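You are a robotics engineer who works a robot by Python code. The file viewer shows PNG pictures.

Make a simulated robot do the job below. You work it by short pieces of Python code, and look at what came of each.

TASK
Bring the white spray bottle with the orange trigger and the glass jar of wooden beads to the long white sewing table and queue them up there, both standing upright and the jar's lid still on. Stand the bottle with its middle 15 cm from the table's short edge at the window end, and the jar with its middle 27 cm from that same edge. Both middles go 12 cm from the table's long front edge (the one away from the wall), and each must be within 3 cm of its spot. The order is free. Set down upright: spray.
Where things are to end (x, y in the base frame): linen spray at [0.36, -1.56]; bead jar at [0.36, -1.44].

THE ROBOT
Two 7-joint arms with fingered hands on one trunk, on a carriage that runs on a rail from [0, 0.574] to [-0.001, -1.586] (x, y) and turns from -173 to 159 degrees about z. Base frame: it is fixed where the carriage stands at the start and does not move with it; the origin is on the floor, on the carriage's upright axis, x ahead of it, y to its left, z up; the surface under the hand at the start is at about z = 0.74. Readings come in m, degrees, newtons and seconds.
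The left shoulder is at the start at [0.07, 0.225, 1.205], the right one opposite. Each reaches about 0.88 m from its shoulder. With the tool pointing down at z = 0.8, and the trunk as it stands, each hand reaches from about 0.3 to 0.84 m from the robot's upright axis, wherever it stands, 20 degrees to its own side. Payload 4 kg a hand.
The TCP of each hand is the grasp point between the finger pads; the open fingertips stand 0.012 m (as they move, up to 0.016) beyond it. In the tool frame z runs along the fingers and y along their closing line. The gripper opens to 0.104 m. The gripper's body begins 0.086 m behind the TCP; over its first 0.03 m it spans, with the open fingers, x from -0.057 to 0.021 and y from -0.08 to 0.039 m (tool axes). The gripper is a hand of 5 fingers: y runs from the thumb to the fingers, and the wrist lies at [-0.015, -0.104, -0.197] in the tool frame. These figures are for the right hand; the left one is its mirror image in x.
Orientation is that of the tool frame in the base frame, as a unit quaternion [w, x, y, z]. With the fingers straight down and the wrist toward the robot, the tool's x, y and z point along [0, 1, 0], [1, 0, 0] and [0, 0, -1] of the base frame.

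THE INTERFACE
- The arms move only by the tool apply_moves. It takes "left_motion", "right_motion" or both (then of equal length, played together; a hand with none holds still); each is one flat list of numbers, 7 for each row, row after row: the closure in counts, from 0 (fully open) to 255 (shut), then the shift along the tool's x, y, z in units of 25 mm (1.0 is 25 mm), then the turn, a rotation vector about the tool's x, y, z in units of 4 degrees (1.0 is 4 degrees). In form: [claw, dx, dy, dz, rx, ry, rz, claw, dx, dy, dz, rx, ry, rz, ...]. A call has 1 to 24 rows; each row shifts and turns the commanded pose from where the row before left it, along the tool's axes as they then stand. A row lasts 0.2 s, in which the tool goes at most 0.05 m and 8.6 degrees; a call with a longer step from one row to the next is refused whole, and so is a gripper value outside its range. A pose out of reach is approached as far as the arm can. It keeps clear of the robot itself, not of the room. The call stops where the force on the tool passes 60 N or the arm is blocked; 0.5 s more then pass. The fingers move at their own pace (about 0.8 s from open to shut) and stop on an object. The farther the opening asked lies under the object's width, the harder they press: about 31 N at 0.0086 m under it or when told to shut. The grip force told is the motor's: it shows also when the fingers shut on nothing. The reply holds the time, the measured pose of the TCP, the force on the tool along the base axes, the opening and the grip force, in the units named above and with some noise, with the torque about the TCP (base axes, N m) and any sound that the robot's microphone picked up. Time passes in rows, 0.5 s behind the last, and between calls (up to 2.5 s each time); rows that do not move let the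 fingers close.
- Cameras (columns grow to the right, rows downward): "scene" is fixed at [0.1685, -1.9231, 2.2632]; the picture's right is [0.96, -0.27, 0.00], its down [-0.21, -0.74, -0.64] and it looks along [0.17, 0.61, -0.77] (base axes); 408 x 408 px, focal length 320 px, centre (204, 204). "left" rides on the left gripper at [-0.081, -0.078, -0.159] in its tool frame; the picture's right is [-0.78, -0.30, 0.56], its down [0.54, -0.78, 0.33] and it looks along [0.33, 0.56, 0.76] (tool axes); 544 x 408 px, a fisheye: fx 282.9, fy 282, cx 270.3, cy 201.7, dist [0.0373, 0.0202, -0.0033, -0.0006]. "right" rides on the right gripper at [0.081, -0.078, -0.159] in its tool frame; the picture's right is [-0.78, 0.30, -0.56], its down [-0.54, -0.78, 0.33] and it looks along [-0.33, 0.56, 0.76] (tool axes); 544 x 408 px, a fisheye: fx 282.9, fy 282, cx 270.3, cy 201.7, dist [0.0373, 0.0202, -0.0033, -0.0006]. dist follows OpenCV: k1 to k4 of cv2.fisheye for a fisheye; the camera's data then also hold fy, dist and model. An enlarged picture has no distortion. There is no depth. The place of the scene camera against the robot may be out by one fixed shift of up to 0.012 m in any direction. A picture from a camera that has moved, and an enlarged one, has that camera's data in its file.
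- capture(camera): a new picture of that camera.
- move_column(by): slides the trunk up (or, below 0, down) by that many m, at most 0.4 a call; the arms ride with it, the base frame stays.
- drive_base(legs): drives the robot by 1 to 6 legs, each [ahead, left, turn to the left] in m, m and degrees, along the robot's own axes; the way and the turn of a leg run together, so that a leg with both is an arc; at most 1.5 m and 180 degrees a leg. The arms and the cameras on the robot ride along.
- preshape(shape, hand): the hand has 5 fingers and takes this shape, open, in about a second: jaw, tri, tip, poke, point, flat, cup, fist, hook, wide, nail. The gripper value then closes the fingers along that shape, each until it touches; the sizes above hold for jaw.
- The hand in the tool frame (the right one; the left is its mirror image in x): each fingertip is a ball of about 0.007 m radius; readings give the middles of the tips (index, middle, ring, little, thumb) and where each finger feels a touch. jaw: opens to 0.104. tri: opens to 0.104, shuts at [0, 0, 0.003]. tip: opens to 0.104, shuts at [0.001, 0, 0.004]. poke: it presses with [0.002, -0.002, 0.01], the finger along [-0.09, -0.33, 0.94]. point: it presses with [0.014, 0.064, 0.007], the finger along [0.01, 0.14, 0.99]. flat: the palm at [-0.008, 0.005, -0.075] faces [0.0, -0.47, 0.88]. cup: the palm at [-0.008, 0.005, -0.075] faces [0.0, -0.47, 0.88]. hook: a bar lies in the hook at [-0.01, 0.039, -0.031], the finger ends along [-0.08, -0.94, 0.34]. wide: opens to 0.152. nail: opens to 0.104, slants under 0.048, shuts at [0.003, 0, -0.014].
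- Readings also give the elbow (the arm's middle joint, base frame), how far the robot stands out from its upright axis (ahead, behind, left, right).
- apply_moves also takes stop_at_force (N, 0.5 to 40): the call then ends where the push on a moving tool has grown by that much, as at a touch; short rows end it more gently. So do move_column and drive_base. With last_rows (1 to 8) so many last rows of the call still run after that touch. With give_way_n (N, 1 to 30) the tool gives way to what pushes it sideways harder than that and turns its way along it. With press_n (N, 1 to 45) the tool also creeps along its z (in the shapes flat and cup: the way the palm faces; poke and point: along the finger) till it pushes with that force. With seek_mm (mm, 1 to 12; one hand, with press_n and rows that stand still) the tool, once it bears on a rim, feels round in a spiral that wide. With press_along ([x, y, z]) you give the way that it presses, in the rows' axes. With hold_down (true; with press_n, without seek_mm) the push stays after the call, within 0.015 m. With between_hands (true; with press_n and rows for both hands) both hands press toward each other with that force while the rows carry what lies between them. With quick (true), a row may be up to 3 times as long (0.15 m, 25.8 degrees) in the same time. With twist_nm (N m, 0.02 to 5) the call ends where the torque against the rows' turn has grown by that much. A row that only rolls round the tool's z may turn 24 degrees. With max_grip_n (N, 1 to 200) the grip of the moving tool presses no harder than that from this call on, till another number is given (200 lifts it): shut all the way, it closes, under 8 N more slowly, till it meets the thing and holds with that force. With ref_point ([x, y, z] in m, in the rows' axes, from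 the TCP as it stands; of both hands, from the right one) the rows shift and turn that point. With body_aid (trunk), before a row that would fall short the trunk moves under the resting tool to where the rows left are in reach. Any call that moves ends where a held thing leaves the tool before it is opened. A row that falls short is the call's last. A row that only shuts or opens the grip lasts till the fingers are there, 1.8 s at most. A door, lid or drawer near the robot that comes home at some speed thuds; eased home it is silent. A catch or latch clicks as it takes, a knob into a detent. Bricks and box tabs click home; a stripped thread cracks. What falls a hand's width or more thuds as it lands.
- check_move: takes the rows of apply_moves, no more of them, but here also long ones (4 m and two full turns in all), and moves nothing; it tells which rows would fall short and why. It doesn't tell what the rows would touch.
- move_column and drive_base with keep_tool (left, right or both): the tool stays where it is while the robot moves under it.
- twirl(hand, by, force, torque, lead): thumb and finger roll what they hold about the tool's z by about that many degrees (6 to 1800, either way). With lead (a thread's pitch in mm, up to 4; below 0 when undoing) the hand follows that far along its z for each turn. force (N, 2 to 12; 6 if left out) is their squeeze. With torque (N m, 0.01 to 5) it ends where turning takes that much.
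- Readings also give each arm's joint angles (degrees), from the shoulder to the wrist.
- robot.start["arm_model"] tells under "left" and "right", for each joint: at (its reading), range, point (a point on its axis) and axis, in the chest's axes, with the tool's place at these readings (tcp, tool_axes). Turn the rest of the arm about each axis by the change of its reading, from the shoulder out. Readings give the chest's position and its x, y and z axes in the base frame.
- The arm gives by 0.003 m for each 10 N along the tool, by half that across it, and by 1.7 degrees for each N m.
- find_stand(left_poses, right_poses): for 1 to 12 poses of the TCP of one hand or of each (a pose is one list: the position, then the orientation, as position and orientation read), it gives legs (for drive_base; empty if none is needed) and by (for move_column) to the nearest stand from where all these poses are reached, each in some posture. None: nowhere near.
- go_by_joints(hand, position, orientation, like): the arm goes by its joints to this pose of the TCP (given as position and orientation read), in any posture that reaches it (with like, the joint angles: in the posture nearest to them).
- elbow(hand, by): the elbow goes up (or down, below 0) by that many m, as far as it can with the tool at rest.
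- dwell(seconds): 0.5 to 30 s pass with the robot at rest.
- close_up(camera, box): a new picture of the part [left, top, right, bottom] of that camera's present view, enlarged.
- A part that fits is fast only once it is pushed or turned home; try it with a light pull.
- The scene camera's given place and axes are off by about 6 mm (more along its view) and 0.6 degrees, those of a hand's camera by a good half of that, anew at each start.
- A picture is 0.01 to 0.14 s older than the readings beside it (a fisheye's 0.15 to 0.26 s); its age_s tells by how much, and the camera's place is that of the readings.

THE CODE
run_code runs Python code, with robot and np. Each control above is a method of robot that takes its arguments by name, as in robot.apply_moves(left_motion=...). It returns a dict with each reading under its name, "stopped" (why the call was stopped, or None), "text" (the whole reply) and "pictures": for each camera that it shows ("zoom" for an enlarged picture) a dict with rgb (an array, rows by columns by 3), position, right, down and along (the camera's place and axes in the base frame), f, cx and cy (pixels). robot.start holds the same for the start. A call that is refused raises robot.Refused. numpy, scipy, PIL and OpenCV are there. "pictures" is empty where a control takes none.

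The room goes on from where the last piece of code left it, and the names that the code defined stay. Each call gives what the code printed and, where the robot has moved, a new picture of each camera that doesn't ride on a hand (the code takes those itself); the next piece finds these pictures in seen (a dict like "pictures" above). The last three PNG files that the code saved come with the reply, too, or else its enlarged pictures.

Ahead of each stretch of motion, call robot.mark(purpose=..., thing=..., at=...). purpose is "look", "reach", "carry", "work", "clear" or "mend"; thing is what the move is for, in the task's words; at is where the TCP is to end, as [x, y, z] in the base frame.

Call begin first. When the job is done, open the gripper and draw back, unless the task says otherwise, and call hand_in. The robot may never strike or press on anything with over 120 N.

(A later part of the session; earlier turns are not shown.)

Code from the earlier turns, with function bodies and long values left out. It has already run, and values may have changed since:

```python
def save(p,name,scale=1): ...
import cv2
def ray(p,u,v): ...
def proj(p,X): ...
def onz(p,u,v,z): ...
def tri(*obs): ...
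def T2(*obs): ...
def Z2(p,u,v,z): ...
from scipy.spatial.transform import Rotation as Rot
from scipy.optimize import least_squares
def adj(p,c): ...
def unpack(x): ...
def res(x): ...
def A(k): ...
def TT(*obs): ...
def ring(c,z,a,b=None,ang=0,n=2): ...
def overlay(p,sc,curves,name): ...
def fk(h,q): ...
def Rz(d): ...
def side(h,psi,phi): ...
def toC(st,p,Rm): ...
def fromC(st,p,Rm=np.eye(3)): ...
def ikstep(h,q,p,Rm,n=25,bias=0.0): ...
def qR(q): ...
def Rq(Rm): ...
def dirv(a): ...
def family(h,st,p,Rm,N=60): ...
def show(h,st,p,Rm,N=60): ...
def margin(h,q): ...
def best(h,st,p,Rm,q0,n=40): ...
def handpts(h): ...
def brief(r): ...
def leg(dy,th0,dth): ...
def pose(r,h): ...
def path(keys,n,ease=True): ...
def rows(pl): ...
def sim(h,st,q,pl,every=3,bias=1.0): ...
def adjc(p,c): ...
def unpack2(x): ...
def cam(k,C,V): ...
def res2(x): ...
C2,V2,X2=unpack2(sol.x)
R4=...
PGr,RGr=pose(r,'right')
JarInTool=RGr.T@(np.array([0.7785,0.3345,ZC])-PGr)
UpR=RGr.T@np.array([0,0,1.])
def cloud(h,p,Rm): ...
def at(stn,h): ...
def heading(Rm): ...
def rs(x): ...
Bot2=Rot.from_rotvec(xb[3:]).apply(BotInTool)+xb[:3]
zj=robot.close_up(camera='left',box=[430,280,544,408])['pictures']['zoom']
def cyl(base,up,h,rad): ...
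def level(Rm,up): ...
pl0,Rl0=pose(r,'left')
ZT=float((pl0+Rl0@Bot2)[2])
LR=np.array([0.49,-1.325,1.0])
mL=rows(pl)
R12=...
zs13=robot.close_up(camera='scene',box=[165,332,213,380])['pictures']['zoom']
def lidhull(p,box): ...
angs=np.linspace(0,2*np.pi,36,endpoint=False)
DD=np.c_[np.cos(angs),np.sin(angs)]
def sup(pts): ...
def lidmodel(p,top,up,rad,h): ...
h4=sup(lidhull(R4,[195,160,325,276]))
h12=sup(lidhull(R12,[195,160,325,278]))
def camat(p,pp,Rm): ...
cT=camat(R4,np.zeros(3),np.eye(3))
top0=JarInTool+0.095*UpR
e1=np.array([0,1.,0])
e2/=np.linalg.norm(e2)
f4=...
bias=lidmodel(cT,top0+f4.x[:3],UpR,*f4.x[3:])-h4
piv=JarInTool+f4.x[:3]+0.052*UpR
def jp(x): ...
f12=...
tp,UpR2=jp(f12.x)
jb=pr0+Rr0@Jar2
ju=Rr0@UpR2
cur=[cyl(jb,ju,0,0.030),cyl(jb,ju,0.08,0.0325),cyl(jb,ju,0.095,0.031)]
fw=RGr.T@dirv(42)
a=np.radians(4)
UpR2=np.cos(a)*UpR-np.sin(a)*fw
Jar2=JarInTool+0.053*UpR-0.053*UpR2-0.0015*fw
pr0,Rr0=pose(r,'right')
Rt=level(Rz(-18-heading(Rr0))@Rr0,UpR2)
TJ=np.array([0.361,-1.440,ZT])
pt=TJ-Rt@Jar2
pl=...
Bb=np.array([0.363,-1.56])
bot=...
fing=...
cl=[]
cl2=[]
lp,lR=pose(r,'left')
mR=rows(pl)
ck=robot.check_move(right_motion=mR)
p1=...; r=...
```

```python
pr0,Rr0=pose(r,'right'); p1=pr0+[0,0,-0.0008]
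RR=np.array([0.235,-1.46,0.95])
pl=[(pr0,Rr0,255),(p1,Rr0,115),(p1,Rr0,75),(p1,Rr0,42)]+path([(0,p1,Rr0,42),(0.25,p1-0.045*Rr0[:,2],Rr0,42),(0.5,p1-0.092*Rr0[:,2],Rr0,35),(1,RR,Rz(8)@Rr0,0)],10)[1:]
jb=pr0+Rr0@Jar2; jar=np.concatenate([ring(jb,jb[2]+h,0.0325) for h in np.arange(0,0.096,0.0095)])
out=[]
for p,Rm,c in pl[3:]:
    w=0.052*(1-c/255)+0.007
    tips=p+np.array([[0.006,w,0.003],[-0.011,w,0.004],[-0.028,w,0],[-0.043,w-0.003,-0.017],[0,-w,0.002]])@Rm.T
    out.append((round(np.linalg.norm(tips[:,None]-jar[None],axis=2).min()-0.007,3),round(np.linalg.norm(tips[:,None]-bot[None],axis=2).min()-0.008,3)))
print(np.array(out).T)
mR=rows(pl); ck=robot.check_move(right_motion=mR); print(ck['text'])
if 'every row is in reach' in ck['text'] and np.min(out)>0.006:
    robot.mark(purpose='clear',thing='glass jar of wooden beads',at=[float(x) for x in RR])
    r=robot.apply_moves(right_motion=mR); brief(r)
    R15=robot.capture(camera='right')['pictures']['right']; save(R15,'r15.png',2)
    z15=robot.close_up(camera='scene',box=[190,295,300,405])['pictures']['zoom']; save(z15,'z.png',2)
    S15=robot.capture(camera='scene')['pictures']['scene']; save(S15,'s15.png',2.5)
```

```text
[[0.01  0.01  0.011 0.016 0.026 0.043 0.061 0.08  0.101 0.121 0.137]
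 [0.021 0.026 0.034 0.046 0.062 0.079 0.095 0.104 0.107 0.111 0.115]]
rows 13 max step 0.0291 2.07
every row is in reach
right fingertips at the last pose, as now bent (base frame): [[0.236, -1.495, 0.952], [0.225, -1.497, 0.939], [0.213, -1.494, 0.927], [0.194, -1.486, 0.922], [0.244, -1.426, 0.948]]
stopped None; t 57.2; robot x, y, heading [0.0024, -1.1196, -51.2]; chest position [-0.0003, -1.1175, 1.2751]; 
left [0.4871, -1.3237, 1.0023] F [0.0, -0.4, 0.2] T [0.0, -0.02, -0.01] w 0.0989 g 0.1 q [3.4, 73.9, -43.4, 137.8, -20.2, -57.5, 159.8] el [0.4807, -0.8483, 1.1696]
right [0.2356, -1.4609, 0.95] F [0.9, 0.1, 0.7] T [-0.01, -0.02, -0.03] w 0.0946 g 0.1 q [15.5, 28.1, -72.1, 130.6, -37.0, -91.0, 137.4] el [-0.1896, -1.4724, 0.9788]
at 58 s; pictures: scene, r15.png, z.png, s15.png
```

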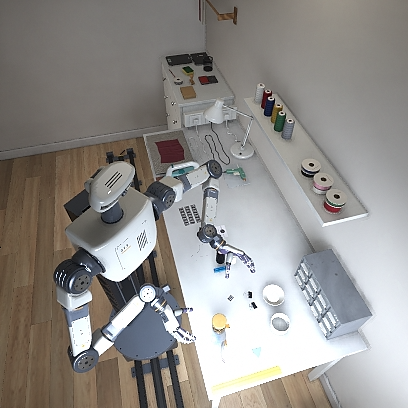

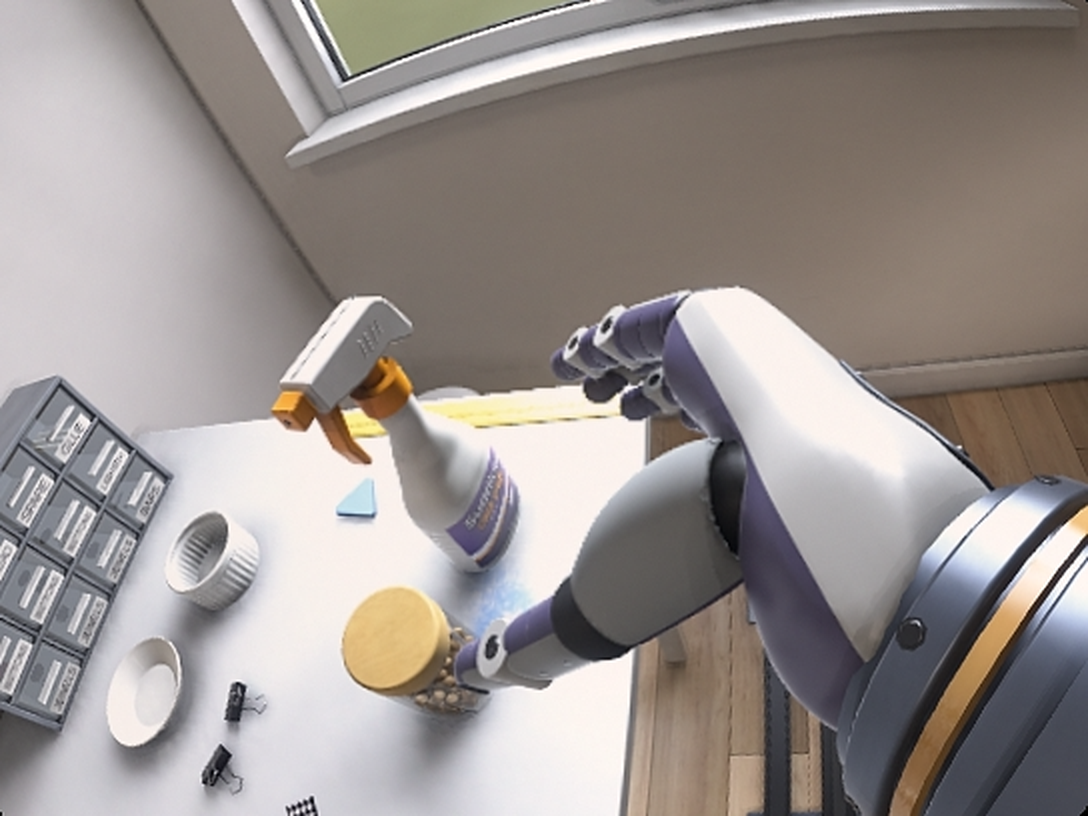

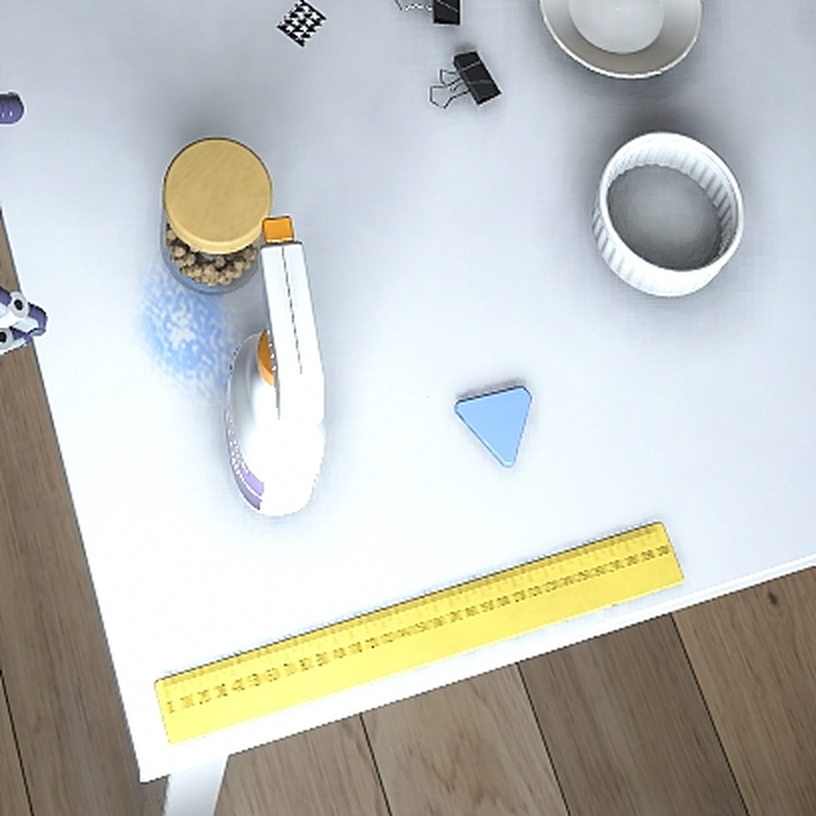

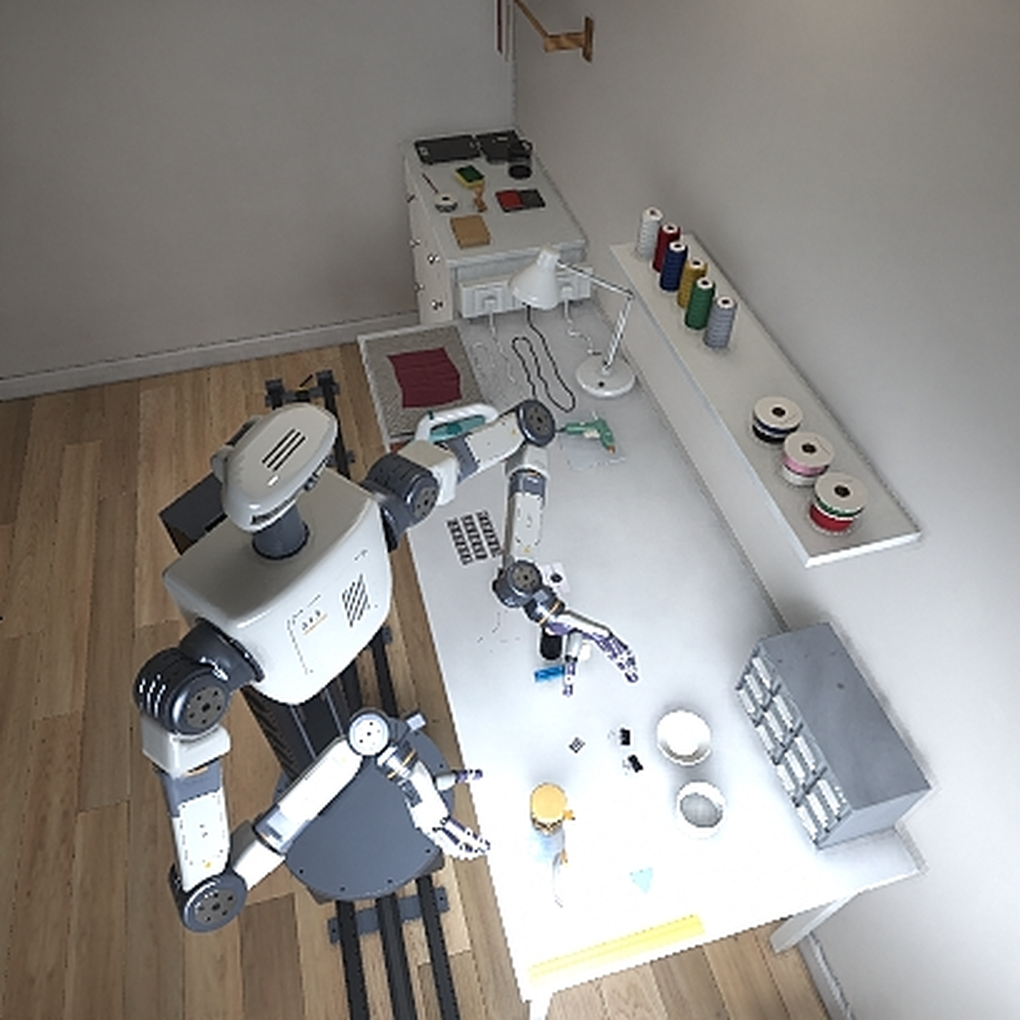

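```python
aS=adjc(z15,C2['S']); aR=adjc(R15,C2['R'])
c=onz(aS,141/2,780/2,ZT); f_=onz(aS,0,215/2,ZT); s_=onz(aS,816/2,562/2,ZT)
uy=(f_-c)/np.linalg.norm(f_-c); ux=(s_-c)/np.linalg.norm(s_-c); print(c,ux,uy)
jl=onz(aS,218/2,190/2,ZT+0.095); print('jar',jl,(jl-c)@ux,(jl-c)@uy, onz(aR,388/2,636/2,ZT+0.095))
bc=onz(aS,286/2,357/2,ZT+0.18); print('bottle',bc,(bc-c)@ux,(bc-c)@uy, onz(aR,385/2,392/2,ZT+0.17))
zf=robot.close_up(camera='right',box=[120,135,290,375])['pictures']['zoom']; save(zf,'zf.png',1.8)
ze=robot.close_up(camera='scene',box=[130,40,290,200])['pictures']['zoom']; save(ze,'ze.png',2)
```

```text
[ 0.2436 -1.715   0.7372] [1.     0.0032 0.    ] [-0.005  1.     0.   ]
jar [ 0.3671 -1.4465  0.8322] 0.12431310134634867 0.26792523806556007 [ 0.3621 -1.4387  0.8322]
bottle [ 0.3639 -1.5712  0.9172] 0.12072559672589638 0.1432563142882072 [ 0.3589 -1.5595  0.9072]
at 61 s; pictures: zf.png, ze.png
```

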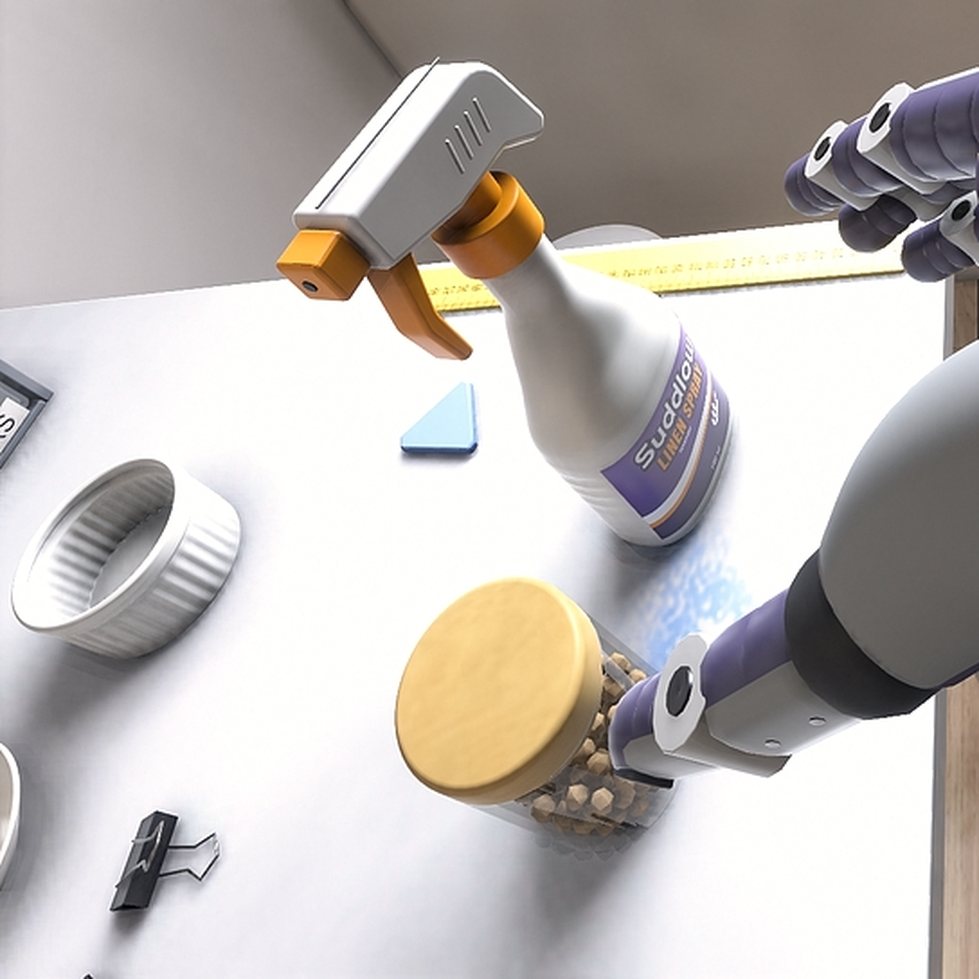

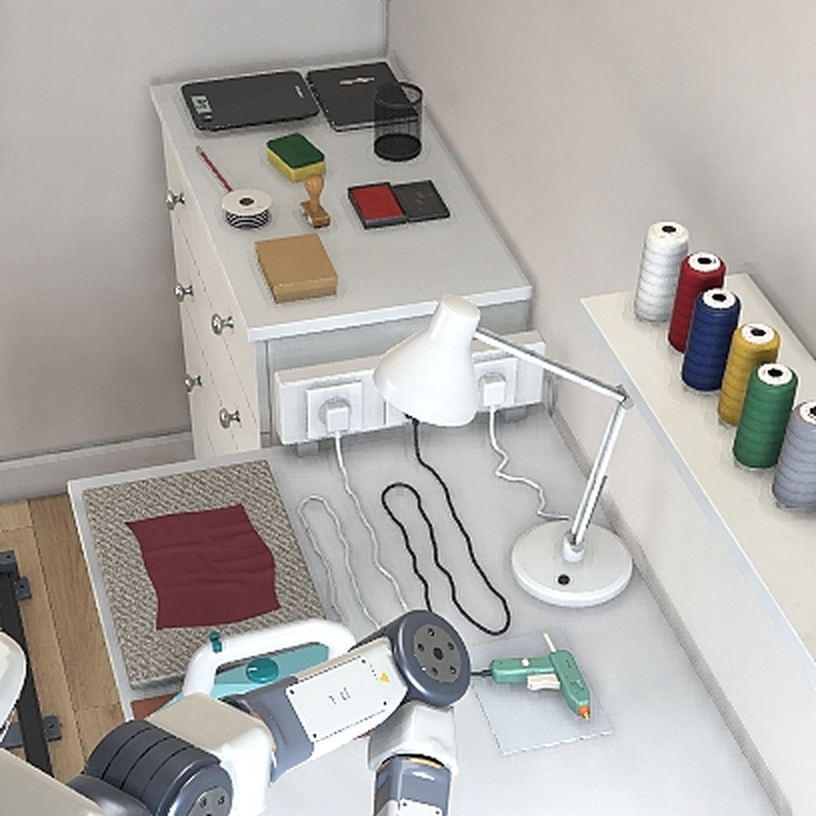

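Request:
hand_in()

```text
Handed in.
```

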